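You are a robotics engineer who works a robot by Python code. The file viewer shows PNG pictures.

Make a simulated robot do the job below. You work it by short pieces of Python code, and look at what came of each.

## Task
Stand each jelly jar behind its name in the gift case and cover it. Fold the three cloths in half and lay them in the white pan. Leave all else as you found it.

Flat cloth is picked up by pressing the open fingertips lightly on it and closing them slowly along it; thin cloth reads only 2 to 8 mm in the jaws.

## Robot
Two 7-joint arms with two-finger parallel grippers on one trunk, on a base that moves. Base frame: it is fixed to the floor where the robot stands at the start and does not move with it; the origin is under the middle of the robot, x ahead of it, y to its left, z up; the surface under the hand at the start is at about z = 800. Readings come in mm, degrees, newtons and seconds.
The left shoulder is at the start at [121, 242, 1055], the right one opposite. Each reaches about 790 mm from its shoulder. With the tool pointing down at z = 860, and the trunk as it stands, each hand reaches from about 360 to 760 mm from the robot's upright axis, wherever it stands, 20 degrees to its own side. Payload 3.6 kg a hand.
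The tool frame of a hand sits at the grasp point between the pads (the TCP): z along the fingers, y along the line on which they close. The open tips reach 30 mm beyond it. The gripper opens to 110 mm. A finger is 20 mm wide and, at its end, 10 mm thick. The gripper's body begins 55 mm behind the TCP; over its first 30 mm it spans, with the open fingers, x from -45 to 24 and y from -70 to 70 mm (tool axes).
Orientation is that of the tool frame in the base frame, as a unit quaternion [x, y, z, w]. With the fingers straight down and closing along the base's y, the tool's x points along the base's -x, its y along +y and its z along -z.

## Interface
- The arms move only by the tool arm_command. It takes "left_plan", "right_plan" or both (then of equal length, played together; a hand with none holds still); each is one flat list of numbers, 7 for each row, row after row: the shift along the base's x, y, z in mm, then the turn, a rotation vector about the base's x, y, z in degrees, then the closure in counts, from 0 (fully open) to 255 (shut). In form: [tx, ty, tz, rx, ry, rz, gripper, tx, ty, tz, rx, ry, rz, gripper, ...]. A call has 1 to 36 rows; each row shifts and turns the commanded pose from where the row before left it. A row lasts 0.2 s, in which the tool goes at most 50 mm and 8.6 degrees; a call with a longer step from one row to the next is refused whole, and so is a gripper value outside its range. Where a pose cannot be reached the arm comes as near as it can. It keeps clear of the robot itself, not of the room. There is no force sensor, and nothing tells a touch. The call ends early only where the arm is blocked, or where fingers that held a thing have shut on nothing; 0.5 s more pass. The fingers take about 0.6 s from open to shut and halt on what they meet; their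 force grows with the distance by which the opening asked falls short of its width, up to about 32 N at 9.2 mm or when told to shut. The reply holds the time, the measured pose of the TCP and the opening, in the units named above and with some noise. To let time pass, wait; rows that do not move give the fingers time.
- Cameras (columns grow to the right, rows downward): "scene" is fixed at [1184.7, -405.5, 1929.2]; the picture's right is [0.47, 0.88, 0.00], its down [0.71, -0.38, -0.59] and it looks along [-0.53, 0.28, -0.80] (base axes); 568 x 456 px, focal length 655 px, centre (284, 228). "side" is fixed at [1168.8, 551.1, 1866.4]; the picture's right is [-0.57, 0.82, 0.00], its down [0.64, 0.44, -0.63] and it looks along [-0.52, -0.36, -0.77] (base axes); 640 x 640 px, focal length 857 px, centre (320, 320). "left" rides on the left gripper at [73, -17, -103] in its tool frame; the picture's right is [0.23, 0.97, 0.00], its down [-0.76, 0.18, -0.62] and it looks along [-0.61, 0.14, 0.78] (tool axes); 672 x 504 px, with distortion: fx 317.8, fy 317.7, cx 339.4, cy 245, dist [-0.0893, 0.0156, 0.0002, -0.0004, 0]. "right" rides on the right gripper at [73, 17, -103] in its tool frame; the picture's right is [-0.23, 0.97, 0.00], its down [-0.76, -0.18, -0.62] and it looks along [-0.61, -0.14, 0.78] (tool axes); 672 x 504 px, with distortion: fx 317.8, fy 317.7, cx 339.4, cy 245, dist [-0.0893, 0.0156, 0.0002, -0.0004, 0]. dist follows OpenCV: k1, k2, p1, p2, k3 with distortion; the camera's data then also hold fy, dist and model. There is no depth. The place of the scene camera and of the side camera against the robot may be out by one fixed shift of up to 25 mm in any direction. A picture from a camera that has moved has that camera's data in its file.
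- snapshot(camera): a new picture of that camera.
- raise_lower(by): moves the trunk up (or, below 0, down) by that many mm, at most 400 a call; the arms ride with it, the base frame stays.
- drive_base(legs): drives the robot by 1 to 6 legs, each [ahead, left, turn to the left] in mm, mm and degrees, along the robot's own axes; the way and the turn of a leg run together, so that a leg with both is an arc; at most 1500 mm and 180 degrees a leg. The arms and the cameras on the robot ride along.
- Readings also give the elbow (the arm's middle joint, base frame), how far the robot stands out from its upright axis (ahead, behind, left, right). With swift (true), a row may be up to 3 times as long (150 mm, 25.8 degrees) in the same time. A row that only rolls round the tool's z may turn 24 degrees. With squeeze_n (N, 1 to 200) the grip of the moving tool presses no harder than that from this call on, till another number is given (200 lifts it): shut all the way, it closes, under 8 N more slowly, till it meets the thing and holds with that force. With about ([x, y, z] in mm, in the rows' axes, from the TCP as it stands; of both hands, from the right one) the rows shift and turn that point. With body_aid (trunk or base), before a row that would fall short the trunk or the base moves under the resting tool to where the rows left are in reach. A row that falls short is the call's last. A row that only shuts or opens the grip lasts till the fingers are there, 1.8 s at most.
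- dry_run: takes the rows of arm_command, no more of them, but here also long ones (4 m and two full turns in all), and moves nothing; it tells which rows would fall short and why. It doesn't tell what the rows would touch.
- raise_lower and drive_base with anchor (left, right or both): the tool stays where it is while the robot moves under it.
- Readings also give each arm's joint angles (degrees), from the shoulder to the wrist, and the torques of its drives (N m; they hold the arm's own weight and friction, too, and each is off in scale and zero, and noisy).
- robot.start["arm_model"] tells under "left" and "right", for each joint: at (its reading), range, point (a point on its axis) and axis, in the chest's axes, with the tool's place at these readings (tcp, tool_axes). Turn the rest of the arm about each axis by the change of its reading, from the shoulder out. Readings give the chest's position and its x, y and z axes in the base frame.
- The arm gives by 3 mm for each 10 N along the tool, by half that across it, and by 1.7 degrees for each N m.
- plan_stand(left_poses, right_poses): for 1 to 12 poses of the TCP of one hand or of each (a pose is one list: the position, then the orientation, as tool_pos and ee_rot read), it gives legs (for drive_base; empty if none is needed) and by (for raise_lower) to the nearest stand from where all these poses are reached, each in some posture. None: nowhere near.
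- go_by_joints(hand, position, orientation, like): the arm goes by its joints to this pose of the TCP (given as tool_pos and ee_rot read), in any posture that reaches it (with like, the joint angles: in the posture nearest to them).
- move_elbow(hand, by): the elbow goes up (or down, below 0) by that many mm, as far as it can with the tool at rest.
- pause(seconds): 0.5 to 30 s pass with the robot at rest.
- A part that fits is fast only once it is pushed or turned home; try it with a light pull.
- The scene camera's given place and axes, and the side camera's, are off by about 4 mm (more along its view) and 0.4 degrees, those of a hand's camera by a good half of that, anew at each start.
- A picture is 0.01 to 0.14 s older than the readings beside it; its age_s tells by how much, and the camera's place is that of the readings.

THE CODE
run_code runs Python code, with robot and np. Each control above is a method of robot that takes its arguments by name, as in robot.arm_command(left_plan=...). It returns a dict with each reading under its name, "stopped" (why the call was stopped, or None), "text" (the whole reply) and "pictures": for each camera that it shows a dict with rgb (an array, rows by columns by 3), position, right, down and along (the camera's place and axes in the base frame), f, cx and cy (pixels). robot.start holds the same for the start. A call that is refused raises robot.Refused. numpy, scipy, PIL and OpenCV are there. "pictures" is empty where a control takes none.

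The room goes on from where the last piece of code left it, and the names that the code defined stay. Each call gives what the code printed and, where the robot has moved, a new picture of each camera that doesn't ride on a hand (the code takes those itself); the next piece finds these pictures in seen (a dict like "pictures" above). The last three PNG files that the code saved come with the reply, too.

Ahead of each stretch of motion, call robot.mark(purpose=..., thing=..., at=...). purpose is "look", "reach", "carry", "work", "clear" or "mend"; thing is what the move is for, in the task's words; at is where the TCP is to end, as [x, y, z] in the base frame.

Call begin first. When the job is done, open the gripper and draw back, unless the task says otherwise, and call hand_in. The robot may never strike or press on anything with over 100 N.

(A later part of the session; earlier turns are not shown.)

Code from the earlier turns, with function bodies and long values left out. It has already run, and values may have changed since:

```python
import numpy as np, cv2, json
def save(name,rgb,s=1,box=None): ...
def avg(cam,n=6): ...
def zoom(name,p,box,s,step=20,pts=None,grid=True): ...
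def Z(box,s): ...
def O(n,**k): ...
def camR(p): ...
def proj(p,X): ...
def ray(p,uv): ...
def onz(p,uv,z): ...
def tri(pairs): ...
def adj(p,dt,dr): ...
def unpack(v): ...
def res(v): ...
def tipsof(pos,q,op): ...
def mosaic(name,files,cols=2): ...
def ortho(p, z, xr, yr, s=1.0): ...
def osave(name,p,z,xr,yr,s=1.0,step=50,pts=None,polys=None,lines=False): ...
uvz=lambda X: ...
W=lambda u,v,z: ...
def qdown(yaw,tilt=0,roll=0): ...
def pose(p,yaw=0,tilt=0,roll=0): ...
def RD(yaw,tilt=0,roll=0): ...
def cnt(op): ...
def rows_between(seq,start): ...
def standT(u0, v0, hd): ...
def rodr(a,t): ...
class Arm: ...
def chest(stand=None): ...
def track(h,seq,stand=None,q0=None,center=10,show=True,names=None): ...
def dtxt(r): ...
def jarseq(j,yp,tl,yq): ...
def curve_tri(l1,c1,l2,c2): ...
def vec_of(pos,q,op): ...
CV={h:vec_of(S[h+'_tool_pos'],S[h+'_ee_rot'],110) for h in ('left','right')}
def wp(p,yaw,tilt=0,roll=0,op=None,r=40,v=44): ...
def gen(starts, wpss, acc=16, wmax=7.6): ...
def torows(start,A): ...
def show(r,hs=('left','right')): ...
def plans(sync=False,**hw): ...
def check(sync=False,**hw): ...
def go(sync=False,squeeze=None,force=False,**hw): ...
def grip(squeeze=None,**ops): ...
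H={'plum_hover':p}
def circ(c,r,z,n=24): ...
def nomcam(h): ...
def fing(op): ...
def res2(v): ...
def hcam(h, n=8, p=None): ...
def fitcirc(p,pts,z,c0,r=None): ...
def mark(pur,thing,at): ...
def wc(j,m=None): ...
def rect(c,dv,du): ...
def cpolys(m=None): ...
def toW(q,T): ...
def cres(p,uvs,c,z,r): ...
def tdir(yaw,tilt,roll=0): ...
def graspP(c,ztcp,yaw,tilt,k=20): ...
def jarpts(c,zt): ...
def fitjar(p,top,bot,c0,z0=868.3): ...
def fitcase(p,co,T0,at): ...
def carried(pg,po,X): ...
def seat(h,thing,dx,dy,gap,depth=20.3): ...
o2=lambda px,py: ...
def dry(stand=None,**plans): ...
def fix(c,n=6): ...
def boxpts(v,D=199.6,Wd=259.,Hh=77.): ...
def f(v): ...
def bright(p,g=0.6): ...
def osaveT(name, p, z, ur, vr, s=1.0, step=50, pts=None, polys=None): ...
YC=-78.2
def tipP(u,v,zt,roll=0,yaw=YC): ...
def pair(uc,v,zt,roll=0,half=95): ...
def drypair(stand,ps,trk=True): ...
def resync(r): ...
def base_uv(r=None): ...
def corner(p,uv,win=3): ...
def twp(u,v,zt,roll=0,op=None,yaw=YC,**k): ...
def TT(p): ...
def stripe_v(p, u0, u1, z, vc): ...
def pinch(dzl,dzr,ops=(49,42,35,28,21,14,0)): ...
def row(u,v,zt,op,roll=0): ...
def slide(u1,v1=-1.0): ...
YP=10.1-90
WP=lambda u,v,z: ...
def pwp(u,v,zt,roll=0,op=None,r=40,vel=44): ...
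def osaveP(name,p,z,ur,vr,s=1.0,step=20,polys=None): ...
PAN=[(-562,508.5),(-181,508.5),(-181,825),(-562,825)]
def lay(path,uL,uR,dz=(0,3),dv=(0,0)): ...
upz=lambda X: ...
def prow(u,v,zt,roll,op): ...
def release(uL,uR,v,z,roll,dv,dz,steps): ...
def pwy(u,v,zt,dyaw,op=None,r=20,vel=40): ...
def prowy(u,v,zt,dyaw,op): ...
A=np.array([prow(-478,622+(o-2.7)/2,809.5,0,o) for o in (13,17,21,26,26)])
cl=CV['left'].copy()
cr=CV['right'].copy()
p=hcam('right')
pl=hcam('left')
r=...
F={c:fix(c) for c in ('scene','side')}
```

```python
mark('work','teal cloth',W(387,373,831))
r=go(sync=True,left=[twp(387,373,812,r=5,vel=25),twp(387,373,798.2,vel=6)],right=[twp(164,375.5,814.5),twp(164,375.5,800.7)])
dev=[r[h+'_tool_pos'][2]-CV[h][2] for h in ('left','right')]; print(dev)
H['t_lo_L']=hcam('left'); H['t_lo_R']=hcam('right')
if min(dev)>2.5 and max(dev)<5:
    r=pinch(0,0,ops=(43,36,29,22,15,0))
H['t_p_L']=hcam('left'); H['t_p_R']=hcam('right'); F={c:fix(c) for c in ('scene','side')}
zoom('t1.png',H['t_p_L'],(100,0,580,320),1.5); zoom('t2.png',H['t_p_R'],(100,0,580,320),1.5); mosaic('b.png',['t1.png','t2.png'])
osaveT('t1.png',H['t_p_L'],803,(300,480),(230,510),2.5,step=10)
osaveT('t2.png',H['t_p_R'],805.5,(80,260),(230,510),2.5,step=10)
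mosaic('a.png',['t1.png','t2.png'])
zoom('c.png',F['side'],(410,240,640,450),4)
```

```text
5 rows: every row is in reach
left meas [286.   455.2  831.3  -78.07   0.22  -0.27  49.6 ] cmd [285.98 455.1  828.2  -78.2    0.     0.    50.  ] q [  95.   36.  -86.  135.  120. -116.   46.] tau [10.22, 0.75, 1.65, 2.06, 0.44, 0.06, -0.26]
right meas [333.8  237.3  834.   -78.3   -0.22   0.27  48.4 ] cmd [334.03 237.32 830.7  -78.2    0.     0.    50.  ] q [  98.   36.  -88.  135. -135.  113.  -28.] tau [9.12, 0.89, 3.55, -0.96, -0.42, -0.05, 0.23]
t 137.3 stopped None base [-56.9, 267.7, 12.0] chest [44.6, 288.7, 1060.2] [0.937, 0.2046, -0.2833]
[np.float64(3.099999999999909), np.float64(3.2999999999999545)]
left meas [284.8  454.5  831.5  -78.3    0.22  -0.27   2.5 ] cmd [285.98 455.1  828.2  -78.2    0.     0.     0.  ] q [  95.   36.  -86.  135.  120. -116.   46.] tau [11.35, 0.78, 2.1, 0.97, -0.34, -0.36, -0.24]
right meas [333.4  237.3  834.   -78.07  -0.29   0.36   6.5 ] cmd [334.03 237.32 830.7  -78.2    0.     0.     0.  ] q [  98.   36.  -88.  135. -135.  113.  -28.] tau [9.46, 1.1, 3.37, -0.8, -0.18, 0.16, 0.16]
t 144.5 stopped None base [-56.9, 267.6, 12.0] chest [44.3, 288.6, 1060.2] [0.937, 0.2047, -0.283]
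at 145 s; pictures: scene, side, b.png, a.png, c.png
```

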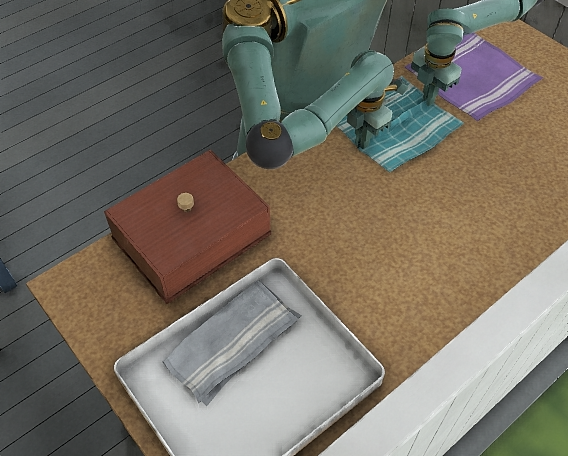

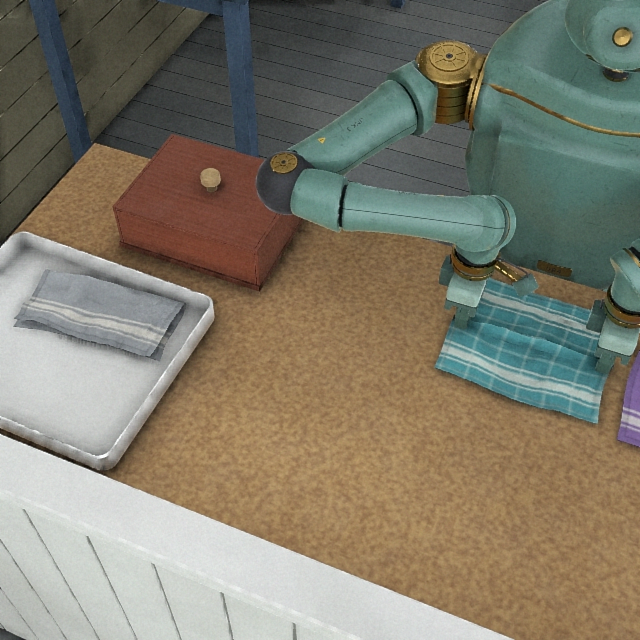

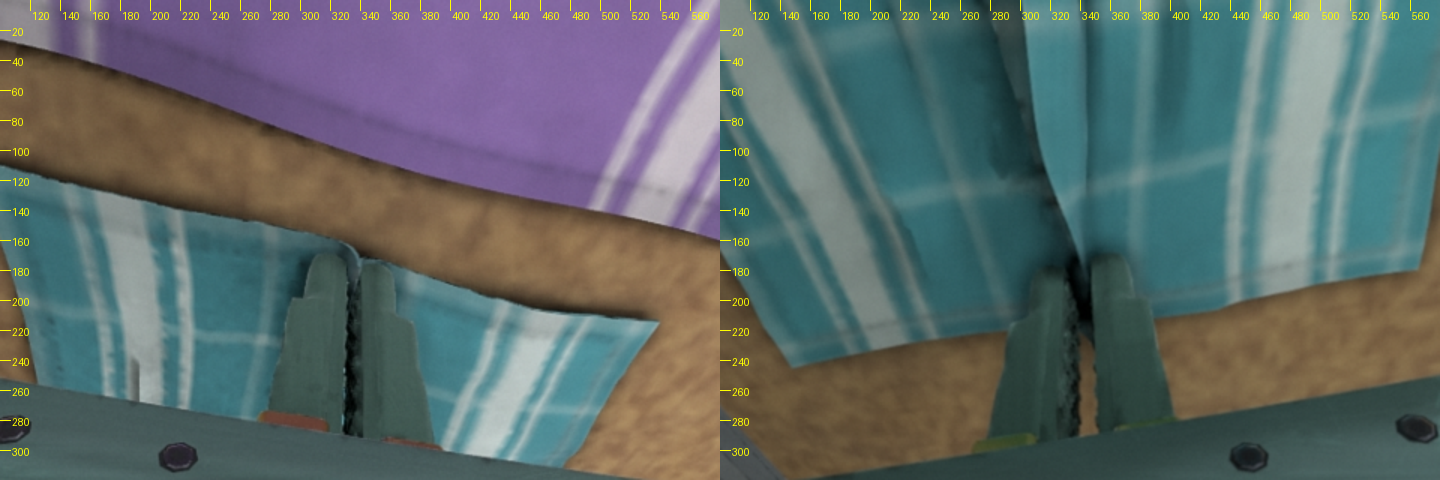

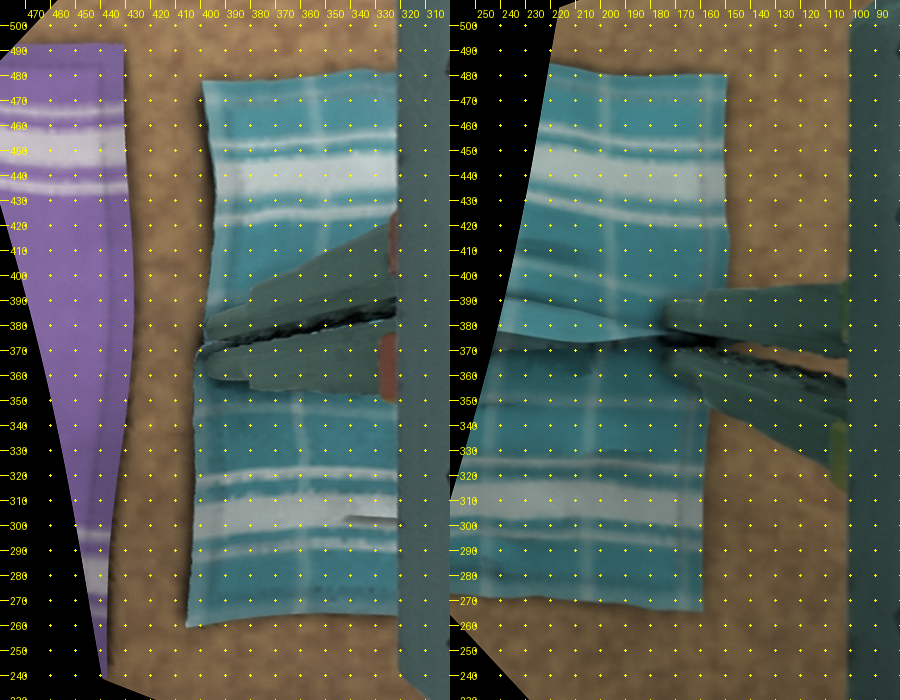

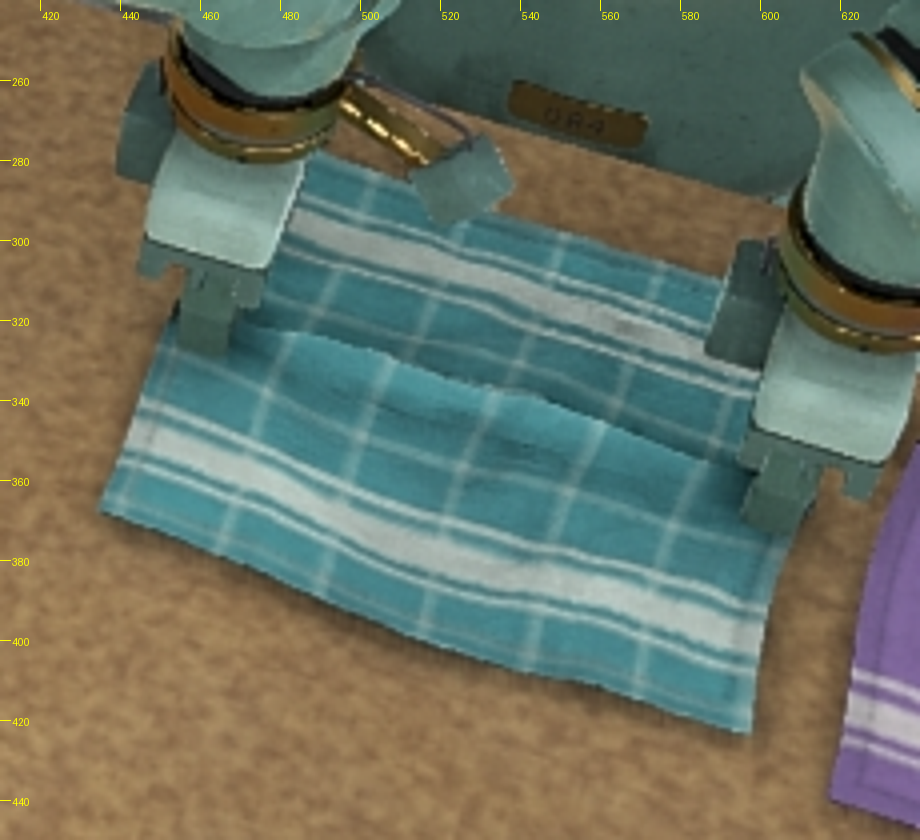

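```python
print(CV)
pl=hcam('left'); pr=hcam('right')
from PIL import Image
Image.fromarray(np.hstack([pl['rgb'],pr['rgb']])).save('h.png')
ps=fix('scene'); pd=fix('side')
Image.fromarray(pd['rgb']).resize((1280,1280)).save('s.png')
Image.fromarray(ps['rgb']).resize((1136,912)).save('c.png')
```

```text
{'left': array([285.98, 455.1 , 828.2 , -78.2 ,   0.  ,   0.  ,   0.  ]), 'right': array([334.03, 237.32, 830.7 , -78.2 ,   0.  ,   0.  ,   0.  ])}
at 145 s; pictures: h.png, s.png, c.png
```

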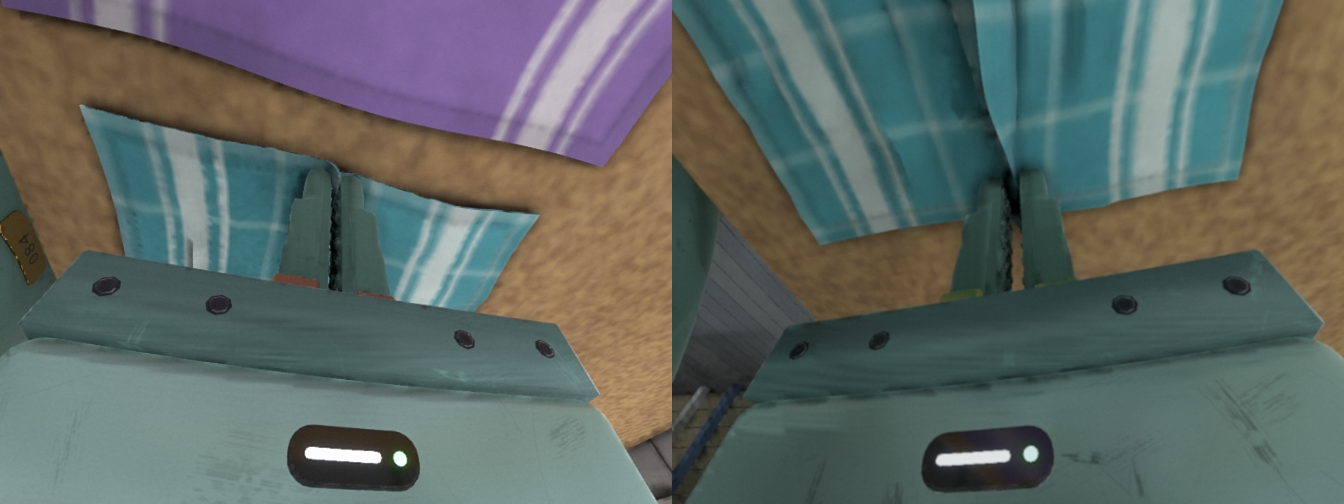

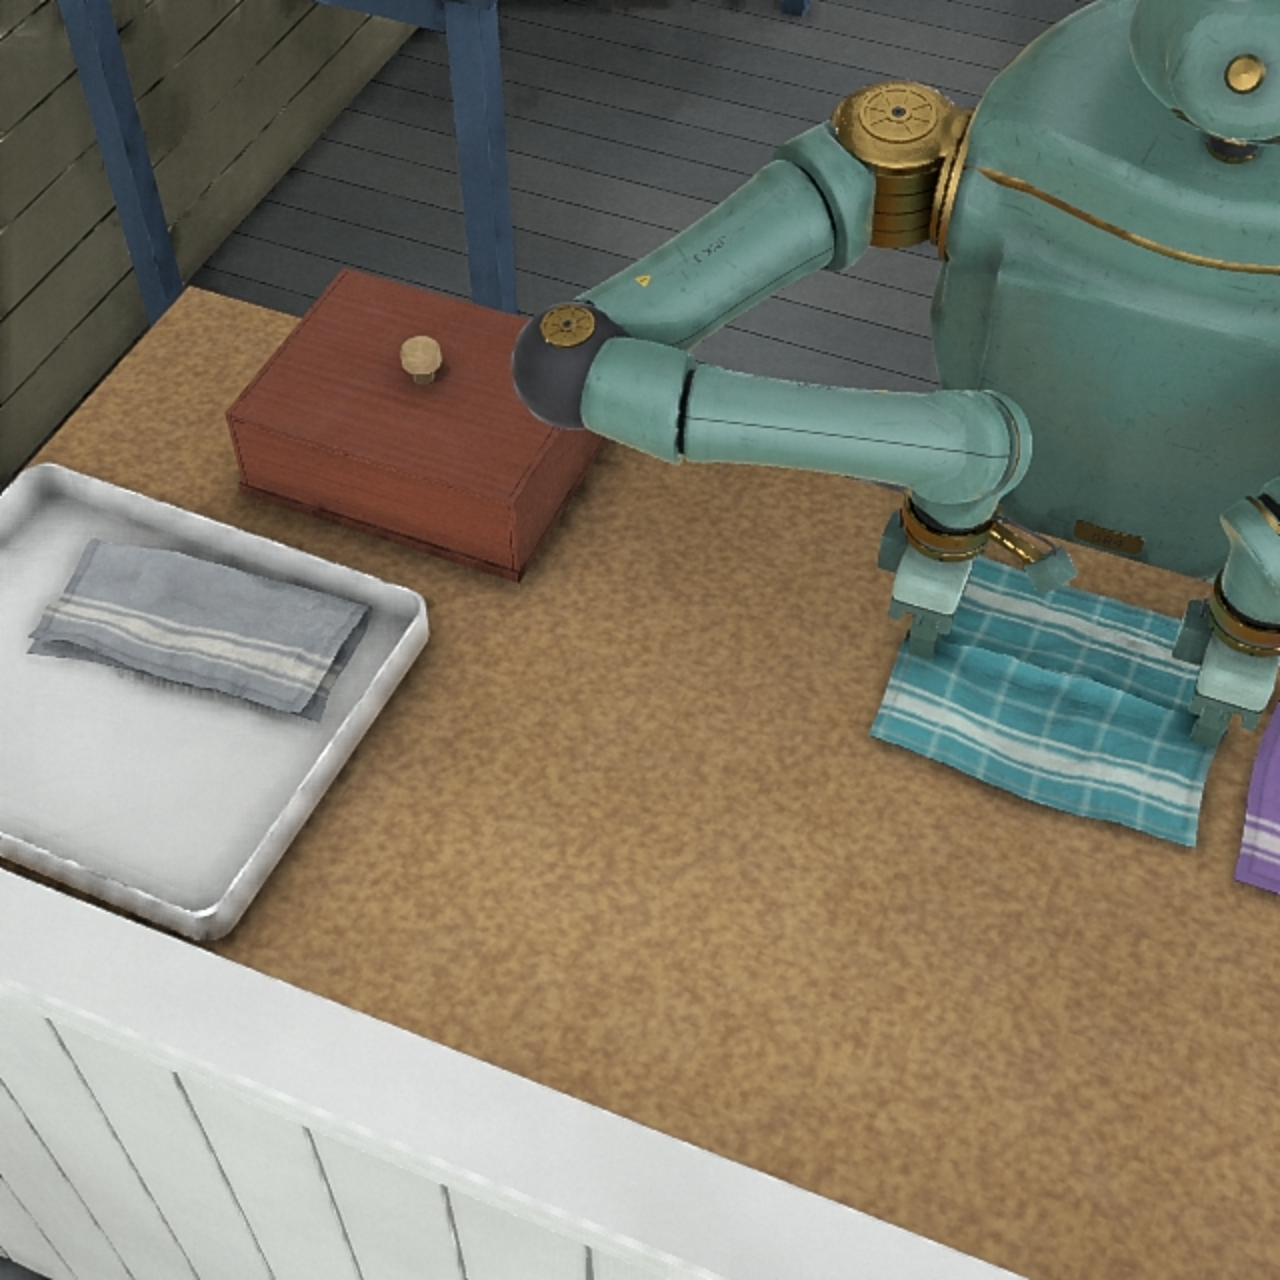

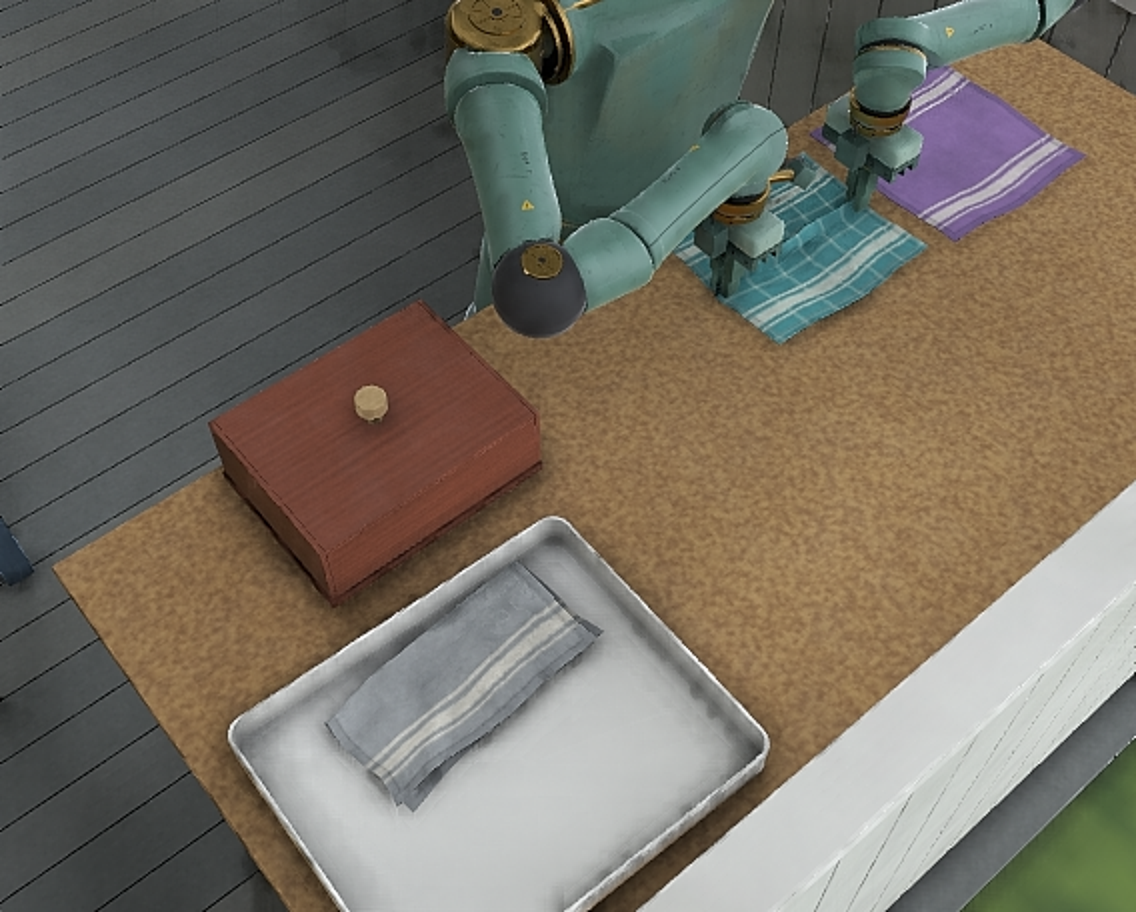

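```python
import cv2
a=pr['rgb'][0:300,220:460].astype(np.float32)
a=np.clip((a/255)**0.7*255*1.1,0,255).astype(np.uint8)
a=cv2.resize(a,None,fx=4,fy=4,interpolation=cv2.INTER_CUBIC)
Image.fromarray(a).save('h.png')
b=pd['rgb'][260:440,420:640]; b=cv2.resize(b,None,fx=6,fy=6,interpolation=cv2.INTER_CUBIC); Image.fromarray(b).save('s.png')
c=ps['rgb'][60:190,320:480]; c=cv2.resize(c,None,fx=8,fy=8,interpolation=cv2.INTER_CUBIC); Image.fromarray(c).save('c.png')
```

```text
at 145 s; pictures: h.png, s.png, c.png
```

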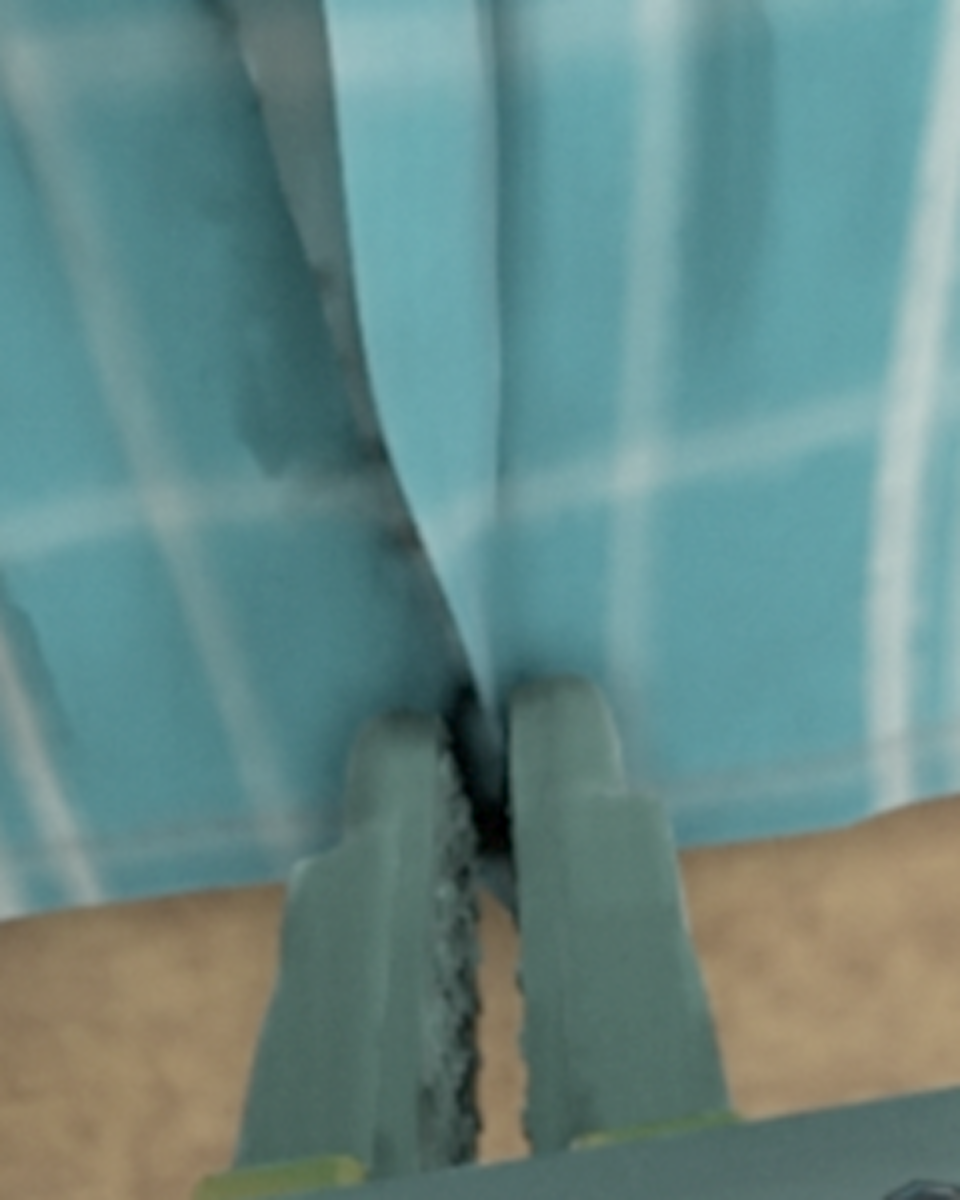

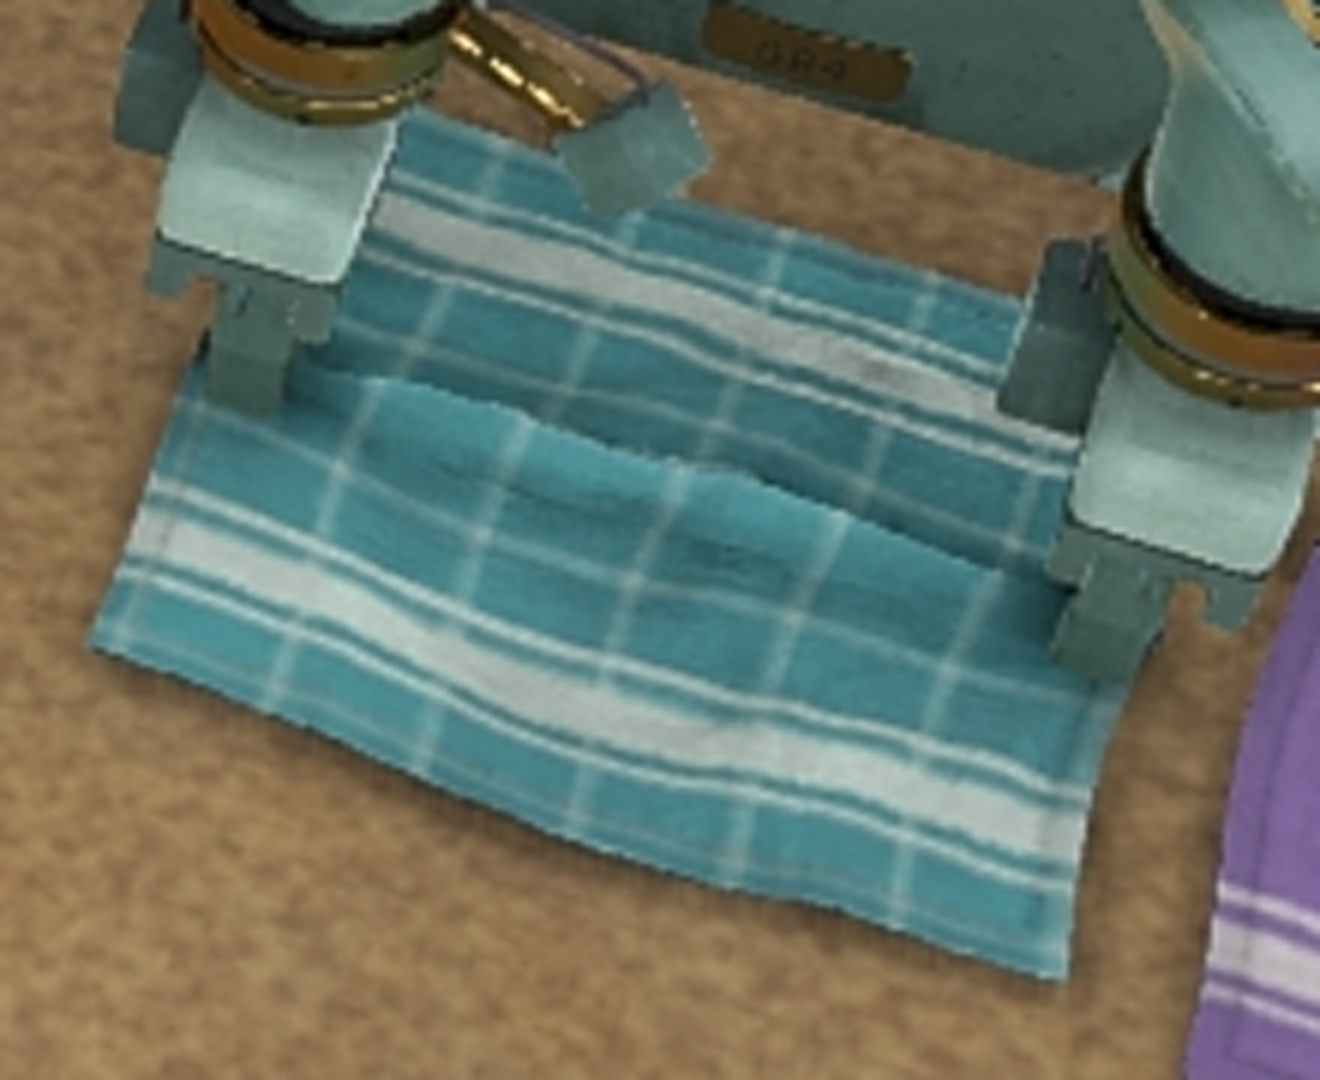

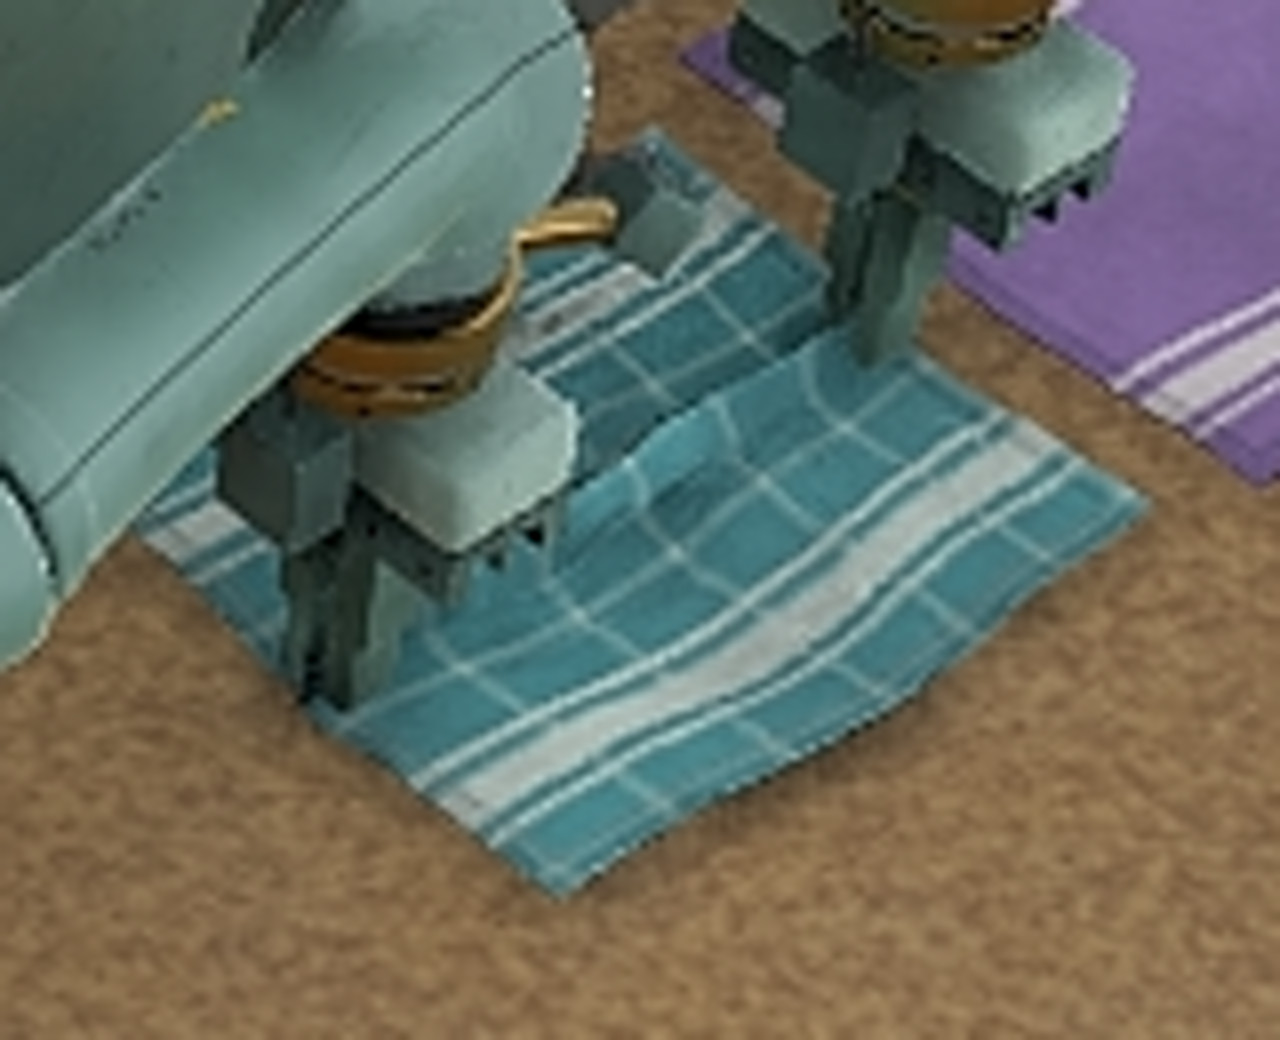

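```python
uL,uR=387,164
mark('carry','teal cloth',WP(-372,628,850))
r=go(sync=True,left=[twp(uL,373,826,vel=12)],right=[twp(uR,375.5,828.5,vel=12)])
pl=hcam('left'); pr=hcam('right')
Image.fromarray(np.hstack([pl['rgb'],pr['rgb']])).save('h.png')
ps=fix('scene'); pd=fix('side')
b=pd['rgb'][260:440,420:640]; b=cv2.resize(b,None,fx=5,fy=5,interpolation=cv2.INTER_CUBIC); Image.fromarray(b).save('s.png')
c=ps['rgb'][60:190,320:480]; c=cv2.resize(c,None,fx=7,fy=7,interpolation=cv2.INTER_CUBIC); Image.fromarray(c).save('c.png')
```

```text
3 rows: every row is in reach
left meas [286.1  454.8  856.8  -78.23  -0.02  -0.16   2.4 ] cmd [285.98 455.1  856.   -78.2    0.     0.     0.  ] q [  99.   36.  -84.  135.  126. -117.   48.] tau [13.41, -0.48, 4.12, 1.35, -0.11, 0.04, -0.24]
right meas [334.1  236.8  858.9  -78.23  -0.23   0.11   2.4 ] cmd [334.03 237.32 858.5  -78.2    0.     0.     0.  ] q [ 101.   36.  -85.  135. -131.  115.  -29.] tau [11.26, 0.88, 5.54, -0.81, -0.11, -0.06, 0.14]
t 145.7 stopped None base [-56.9, 267.6, 12.0] chest [45.4, 288.6, 1059.8] [0.9367, 0.2046, -0.2841]
at 146 s; pictures: scene, side, h.png, s.png, c.png
```

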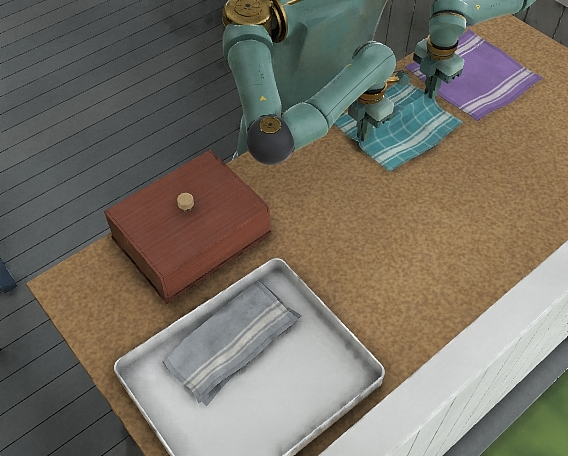

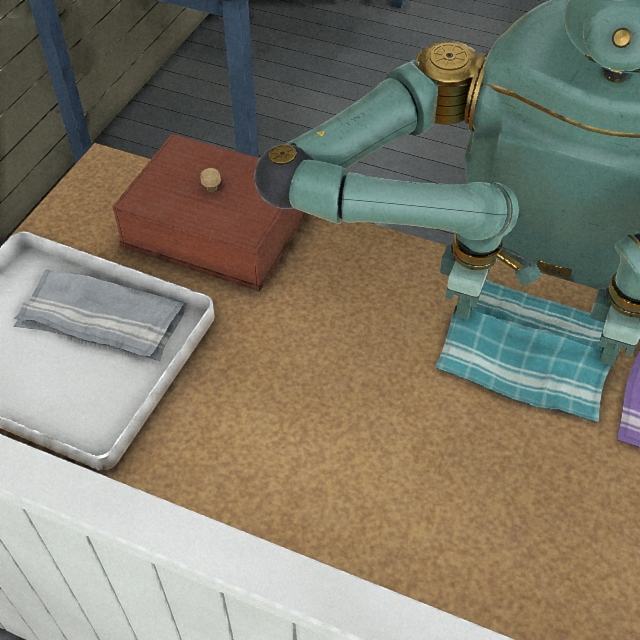

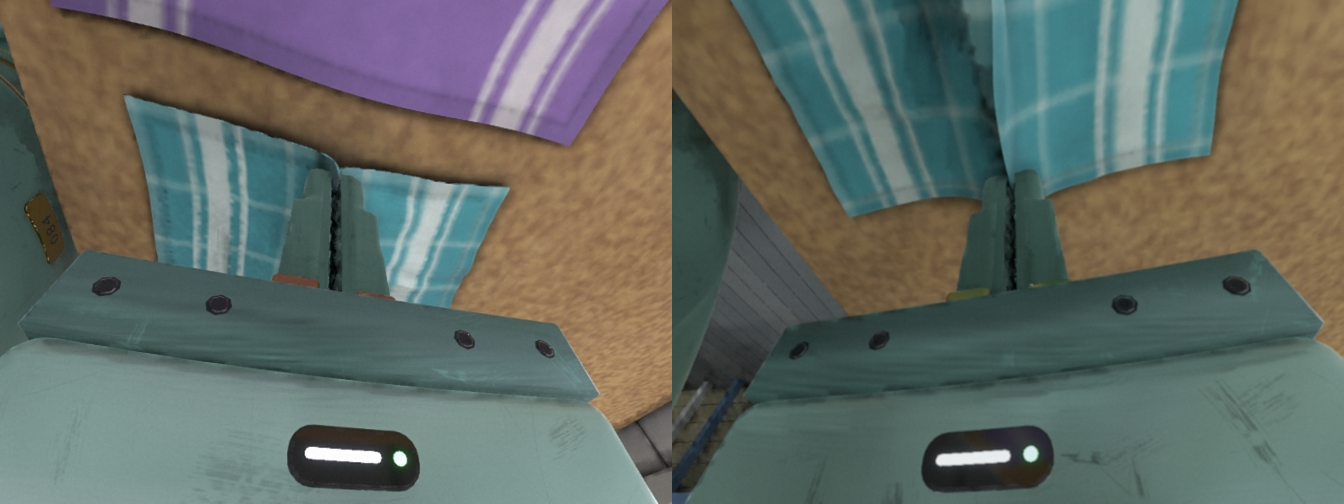

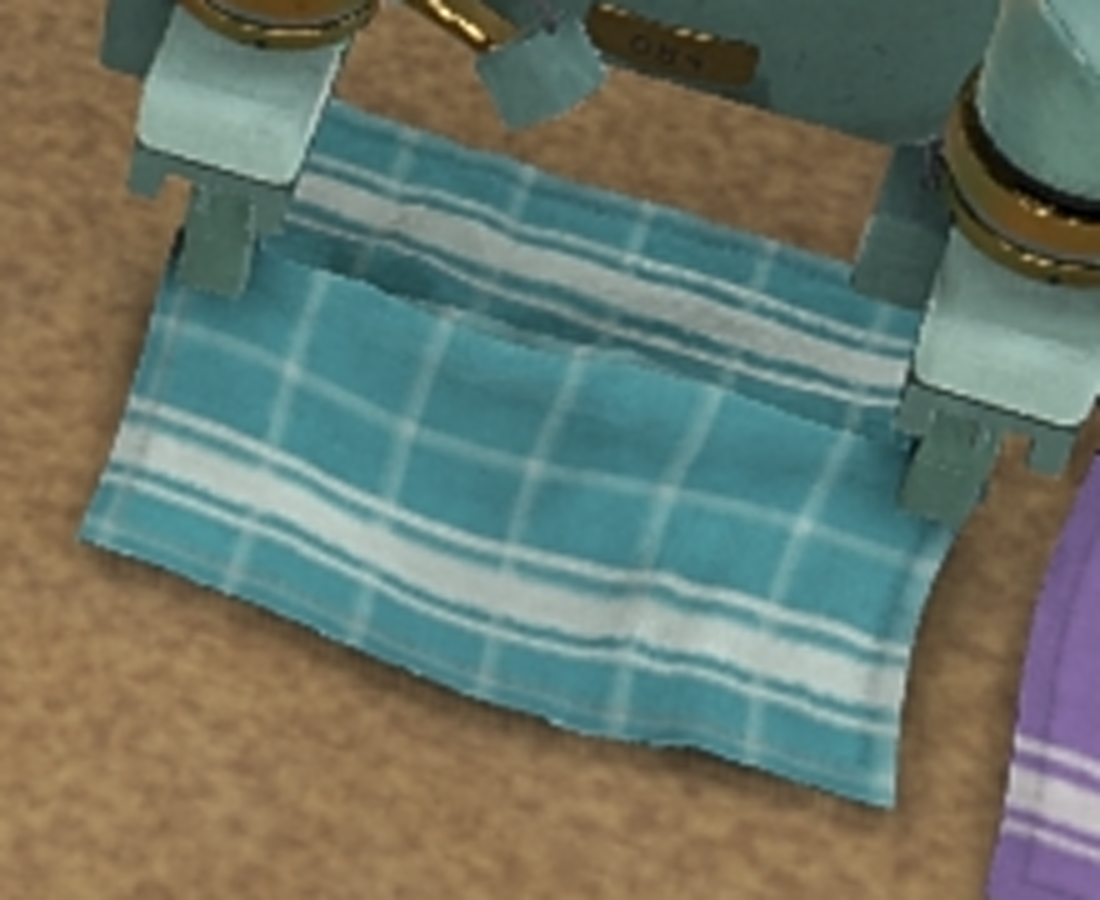

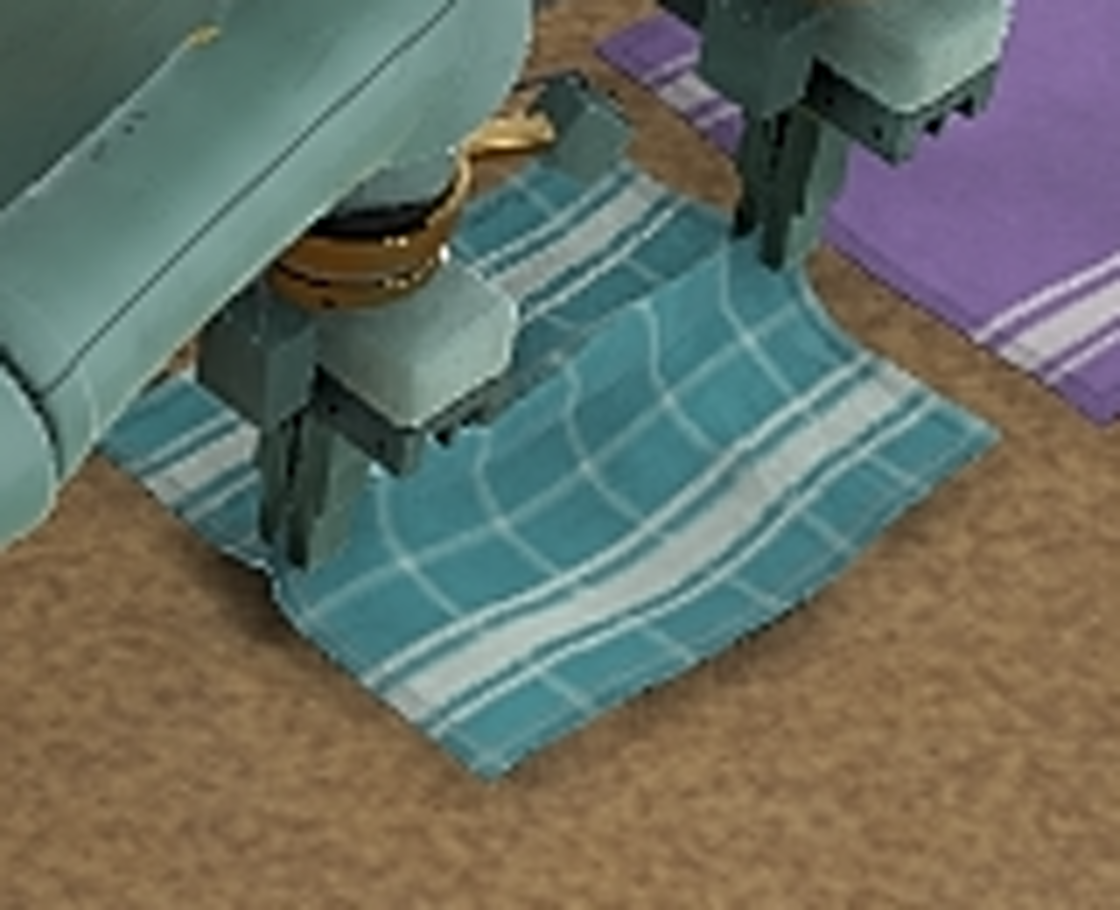

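```python
osaveT('a.png',pr,803,(110,260),(240,510),s=4,step=20)
osaveT('b.png',pl,803,(320,470),(240,510),s=4,step=20)
for h,p,pts in (('right',pr,[(849-672,217),(1211-672,155)]),('left',pl,[(124,96),(510,187)])):
    z0=805.5 if h=='right' else 803
    print(h,'tool',uvz(p['tool'][0]).round(1) if hasattr(uvz(p['tool'][0]),'round') else uvz(p['tool'][0]))
    for q in pts:
        print(h,q,np.round(uvz(onz(p,q,z0)),1))
```

```text
right tool [163.4 375.5 857.8]
right (177, 217) [158.4 273.  805.5]
right (539, 155) [150.7 479.8 805.5]
left tool [387.  372.6 857. ]
left (124, 96) [404.2 265.6 803. ]
left (510, 187) [400.5 472.8 803. ]
at 146 s; pictures: a.png, b.png
```

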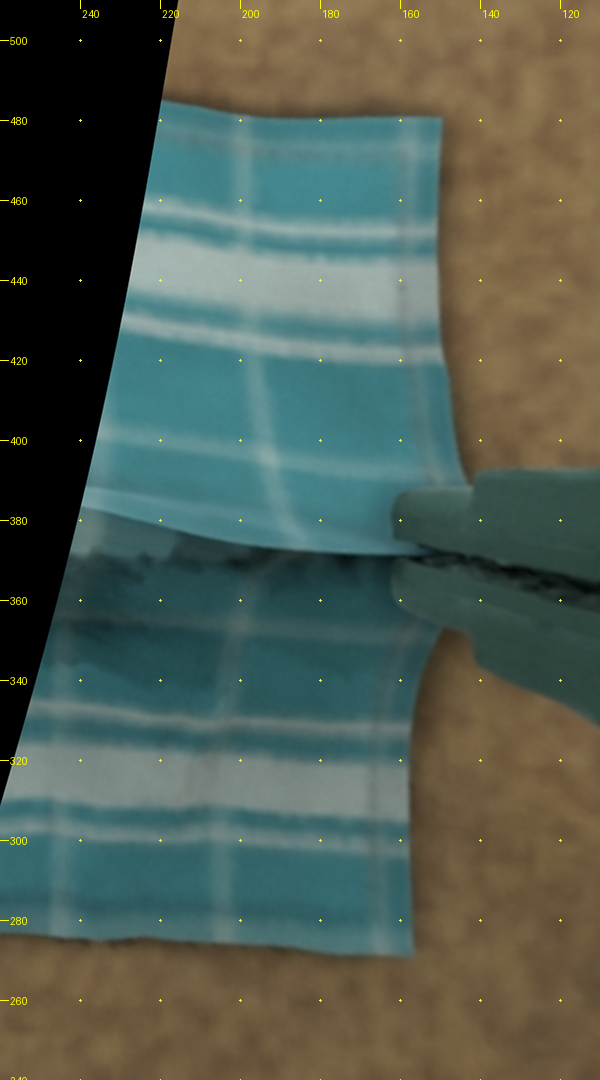

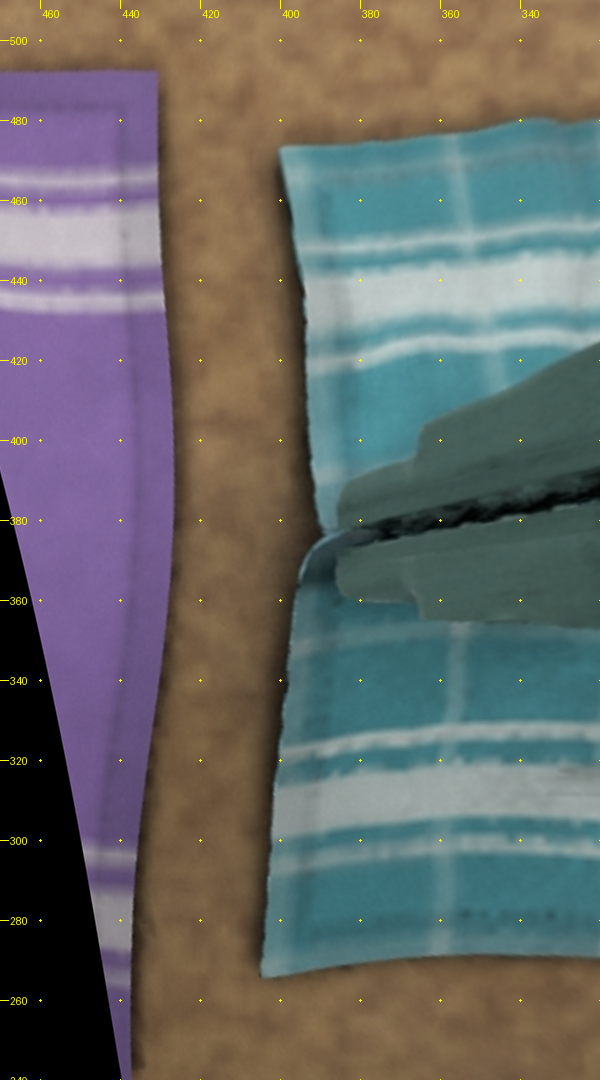

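```python
c=ps['rgb'][95:180,325:410].astype(np.float32); c=np.clip((c/255)**0.8*255*1.1,0,255).astype(np.uint8); c=cv2.resize(c,None,fx=12,fy=12,interpolation=cv2.INTER_CUBIC); Image.fromarray(c).save('c.png')
a=pr['rgb'][60:260,150:570].astype(np.float32); a=np.clip((a/255)**0.7*255*1.1,0,255).astype(np.uint8); a=cv2.resize(a,None,fx=3,fy=3,interpolation=cv2.INTER_CUBIC); Image.fromarray(a).save('h.png')
```

```text
at 146 s; pictures: c.png, h.png
```

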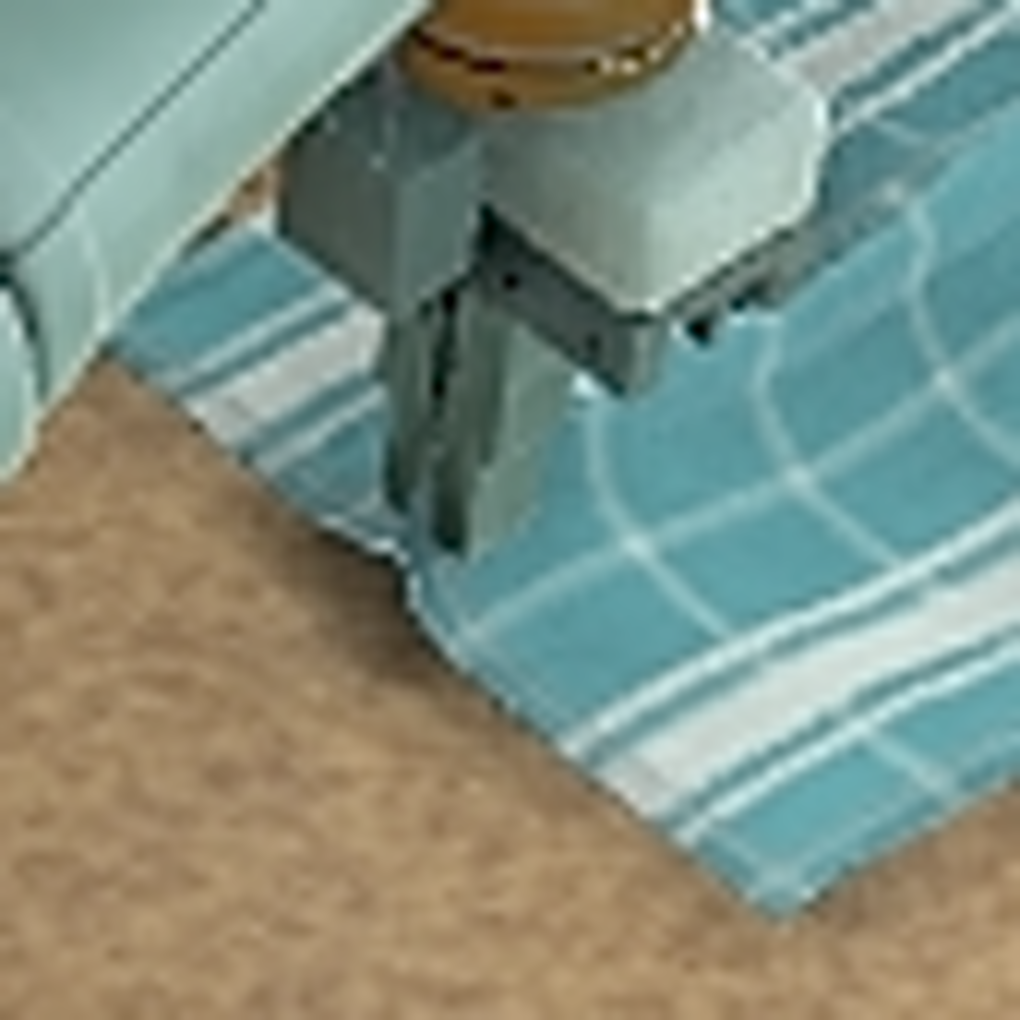

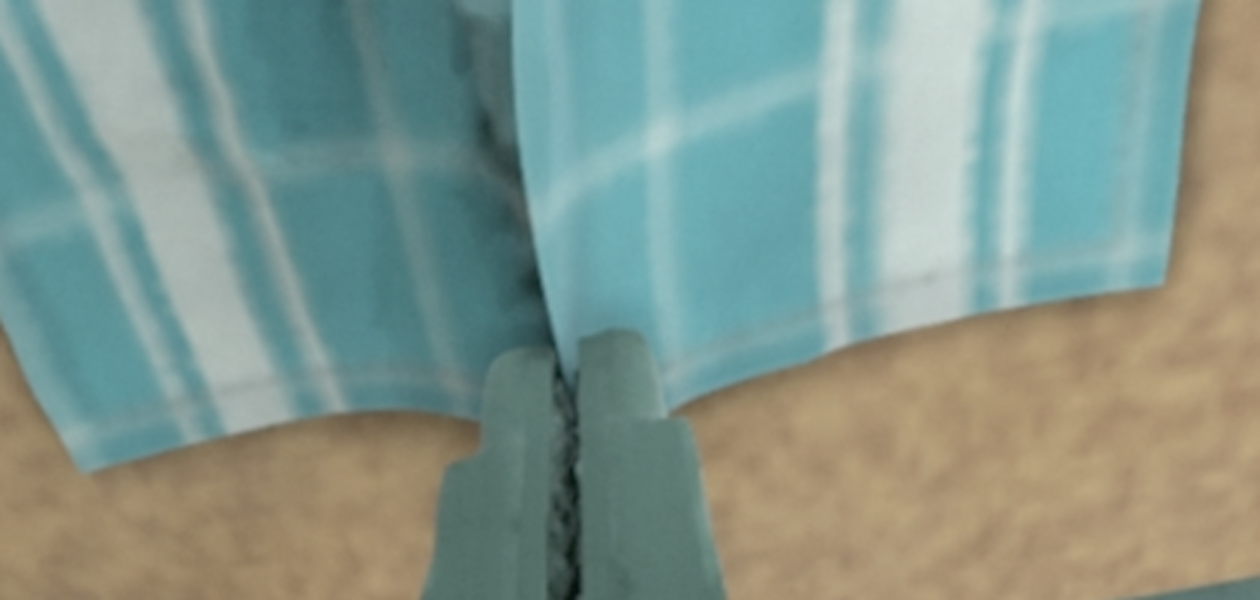

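```python
S=lambda x,y:(325+x/12-0.5,95+y/12-0.5); H=lambda x,y:(150+x/3-0.5,60+y/3-0.5)
for n,s_,h_ in [('far corner',(780,922),(1163,285)),('far thin out',(680,845),(1010,305)),('far thin in',(568,755),(838,348)),('far grid',(455,652),(672,408)),('far grid x2',(638,545),(660,137)),('near grid',(332,525),(455,412)),('near thin in',(262,472),(337,411)),('near thin out',(172,398),(190,442)),('near corner',(100,348),(88,472))]:
    P=tri([(ps,S(*s_)),(pr,H(*h_))]); print(n,np.round(uvz(P),1),np.round(np.array(proj(ps,P)).ravel()-S(*s_),1))
```

```text
far corner [151.8 474.7 809.4] [1.1 0.1]
far thin out [152.3 448.4 807.5] [1.2 0.2]
far thin in [151.1 418.4 807.9] [0.9 0.3]
far grid [149.  388.1 812.9] [0.6 0.3]
far grid x2 [195.1 392.8 815.1] [1.2 0.4]
near grid [155.3 348.4 810.5] [0.9 0.7]
near thin in [158.2 325.5 805.3] [0.7 0.7]
near thin out [159.1 296.5 804.6] [0.1 0.2]
near corner [158.2 275.  804.6] [-0.2 -0.4]
at 146 s; pictures: none, as the robot has not moved
```

```python
mark('carry','teal cloth',WP(-372,628,858))
r=go(sync=True,left=[twp(uL,373,925,r=30,vel=25),twp(uL-70,630,970,roll=10,vel=34)],right=[twp(uR,375.5,927,r=30,vel=25),twp(uR-70,630,972,roll=10,vel=34)])
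pl=hcam('left'); pr=hcam('right')
Image.fromarray(np.hstack([pl['rgb'],pr['rgb']])).save('h.png')
ps=fix('scene'); pd=fix('side')
zoom('s.png',pd,(300,280,640,600),3.2); zoom('c.png',ps,(330,60,568,280),4.5)
```

```text
14 rows: every row is in reach
left meas [545.9  437.8  999.4  -78.11  -0.03   9.87   2.4 ] cmd [546.76 438.07 999.54 -78.2    0.    10.     0.  ] q [ 113.    9.  -74.   69.  128. -130.   15.] tau [19.68, 1.25, 4.3, 1.33, -0.48, -0.19, -0.21]
right meas [ 593.1   219.   1001.2   -78.1    -0.1     9.96    2.4 ] cmd [ 592.36  219.78 1001.54  -78.2     0.     10.      0.  ] q [ 122.   33.  -89.   82. -124.  116.  -78.] tau [16.74, -0.68, 5.86, -2.23, -0.27, -0.23, 0.16]
t 149.0 stopped None base [-56.9, 267.6, 12.0] chest [46.2, 288.7, 1058.9] [0.9363, 0.2046, -0.2855]
at 151 s; pictures: scene, side, h.png, s.png, c.png
```

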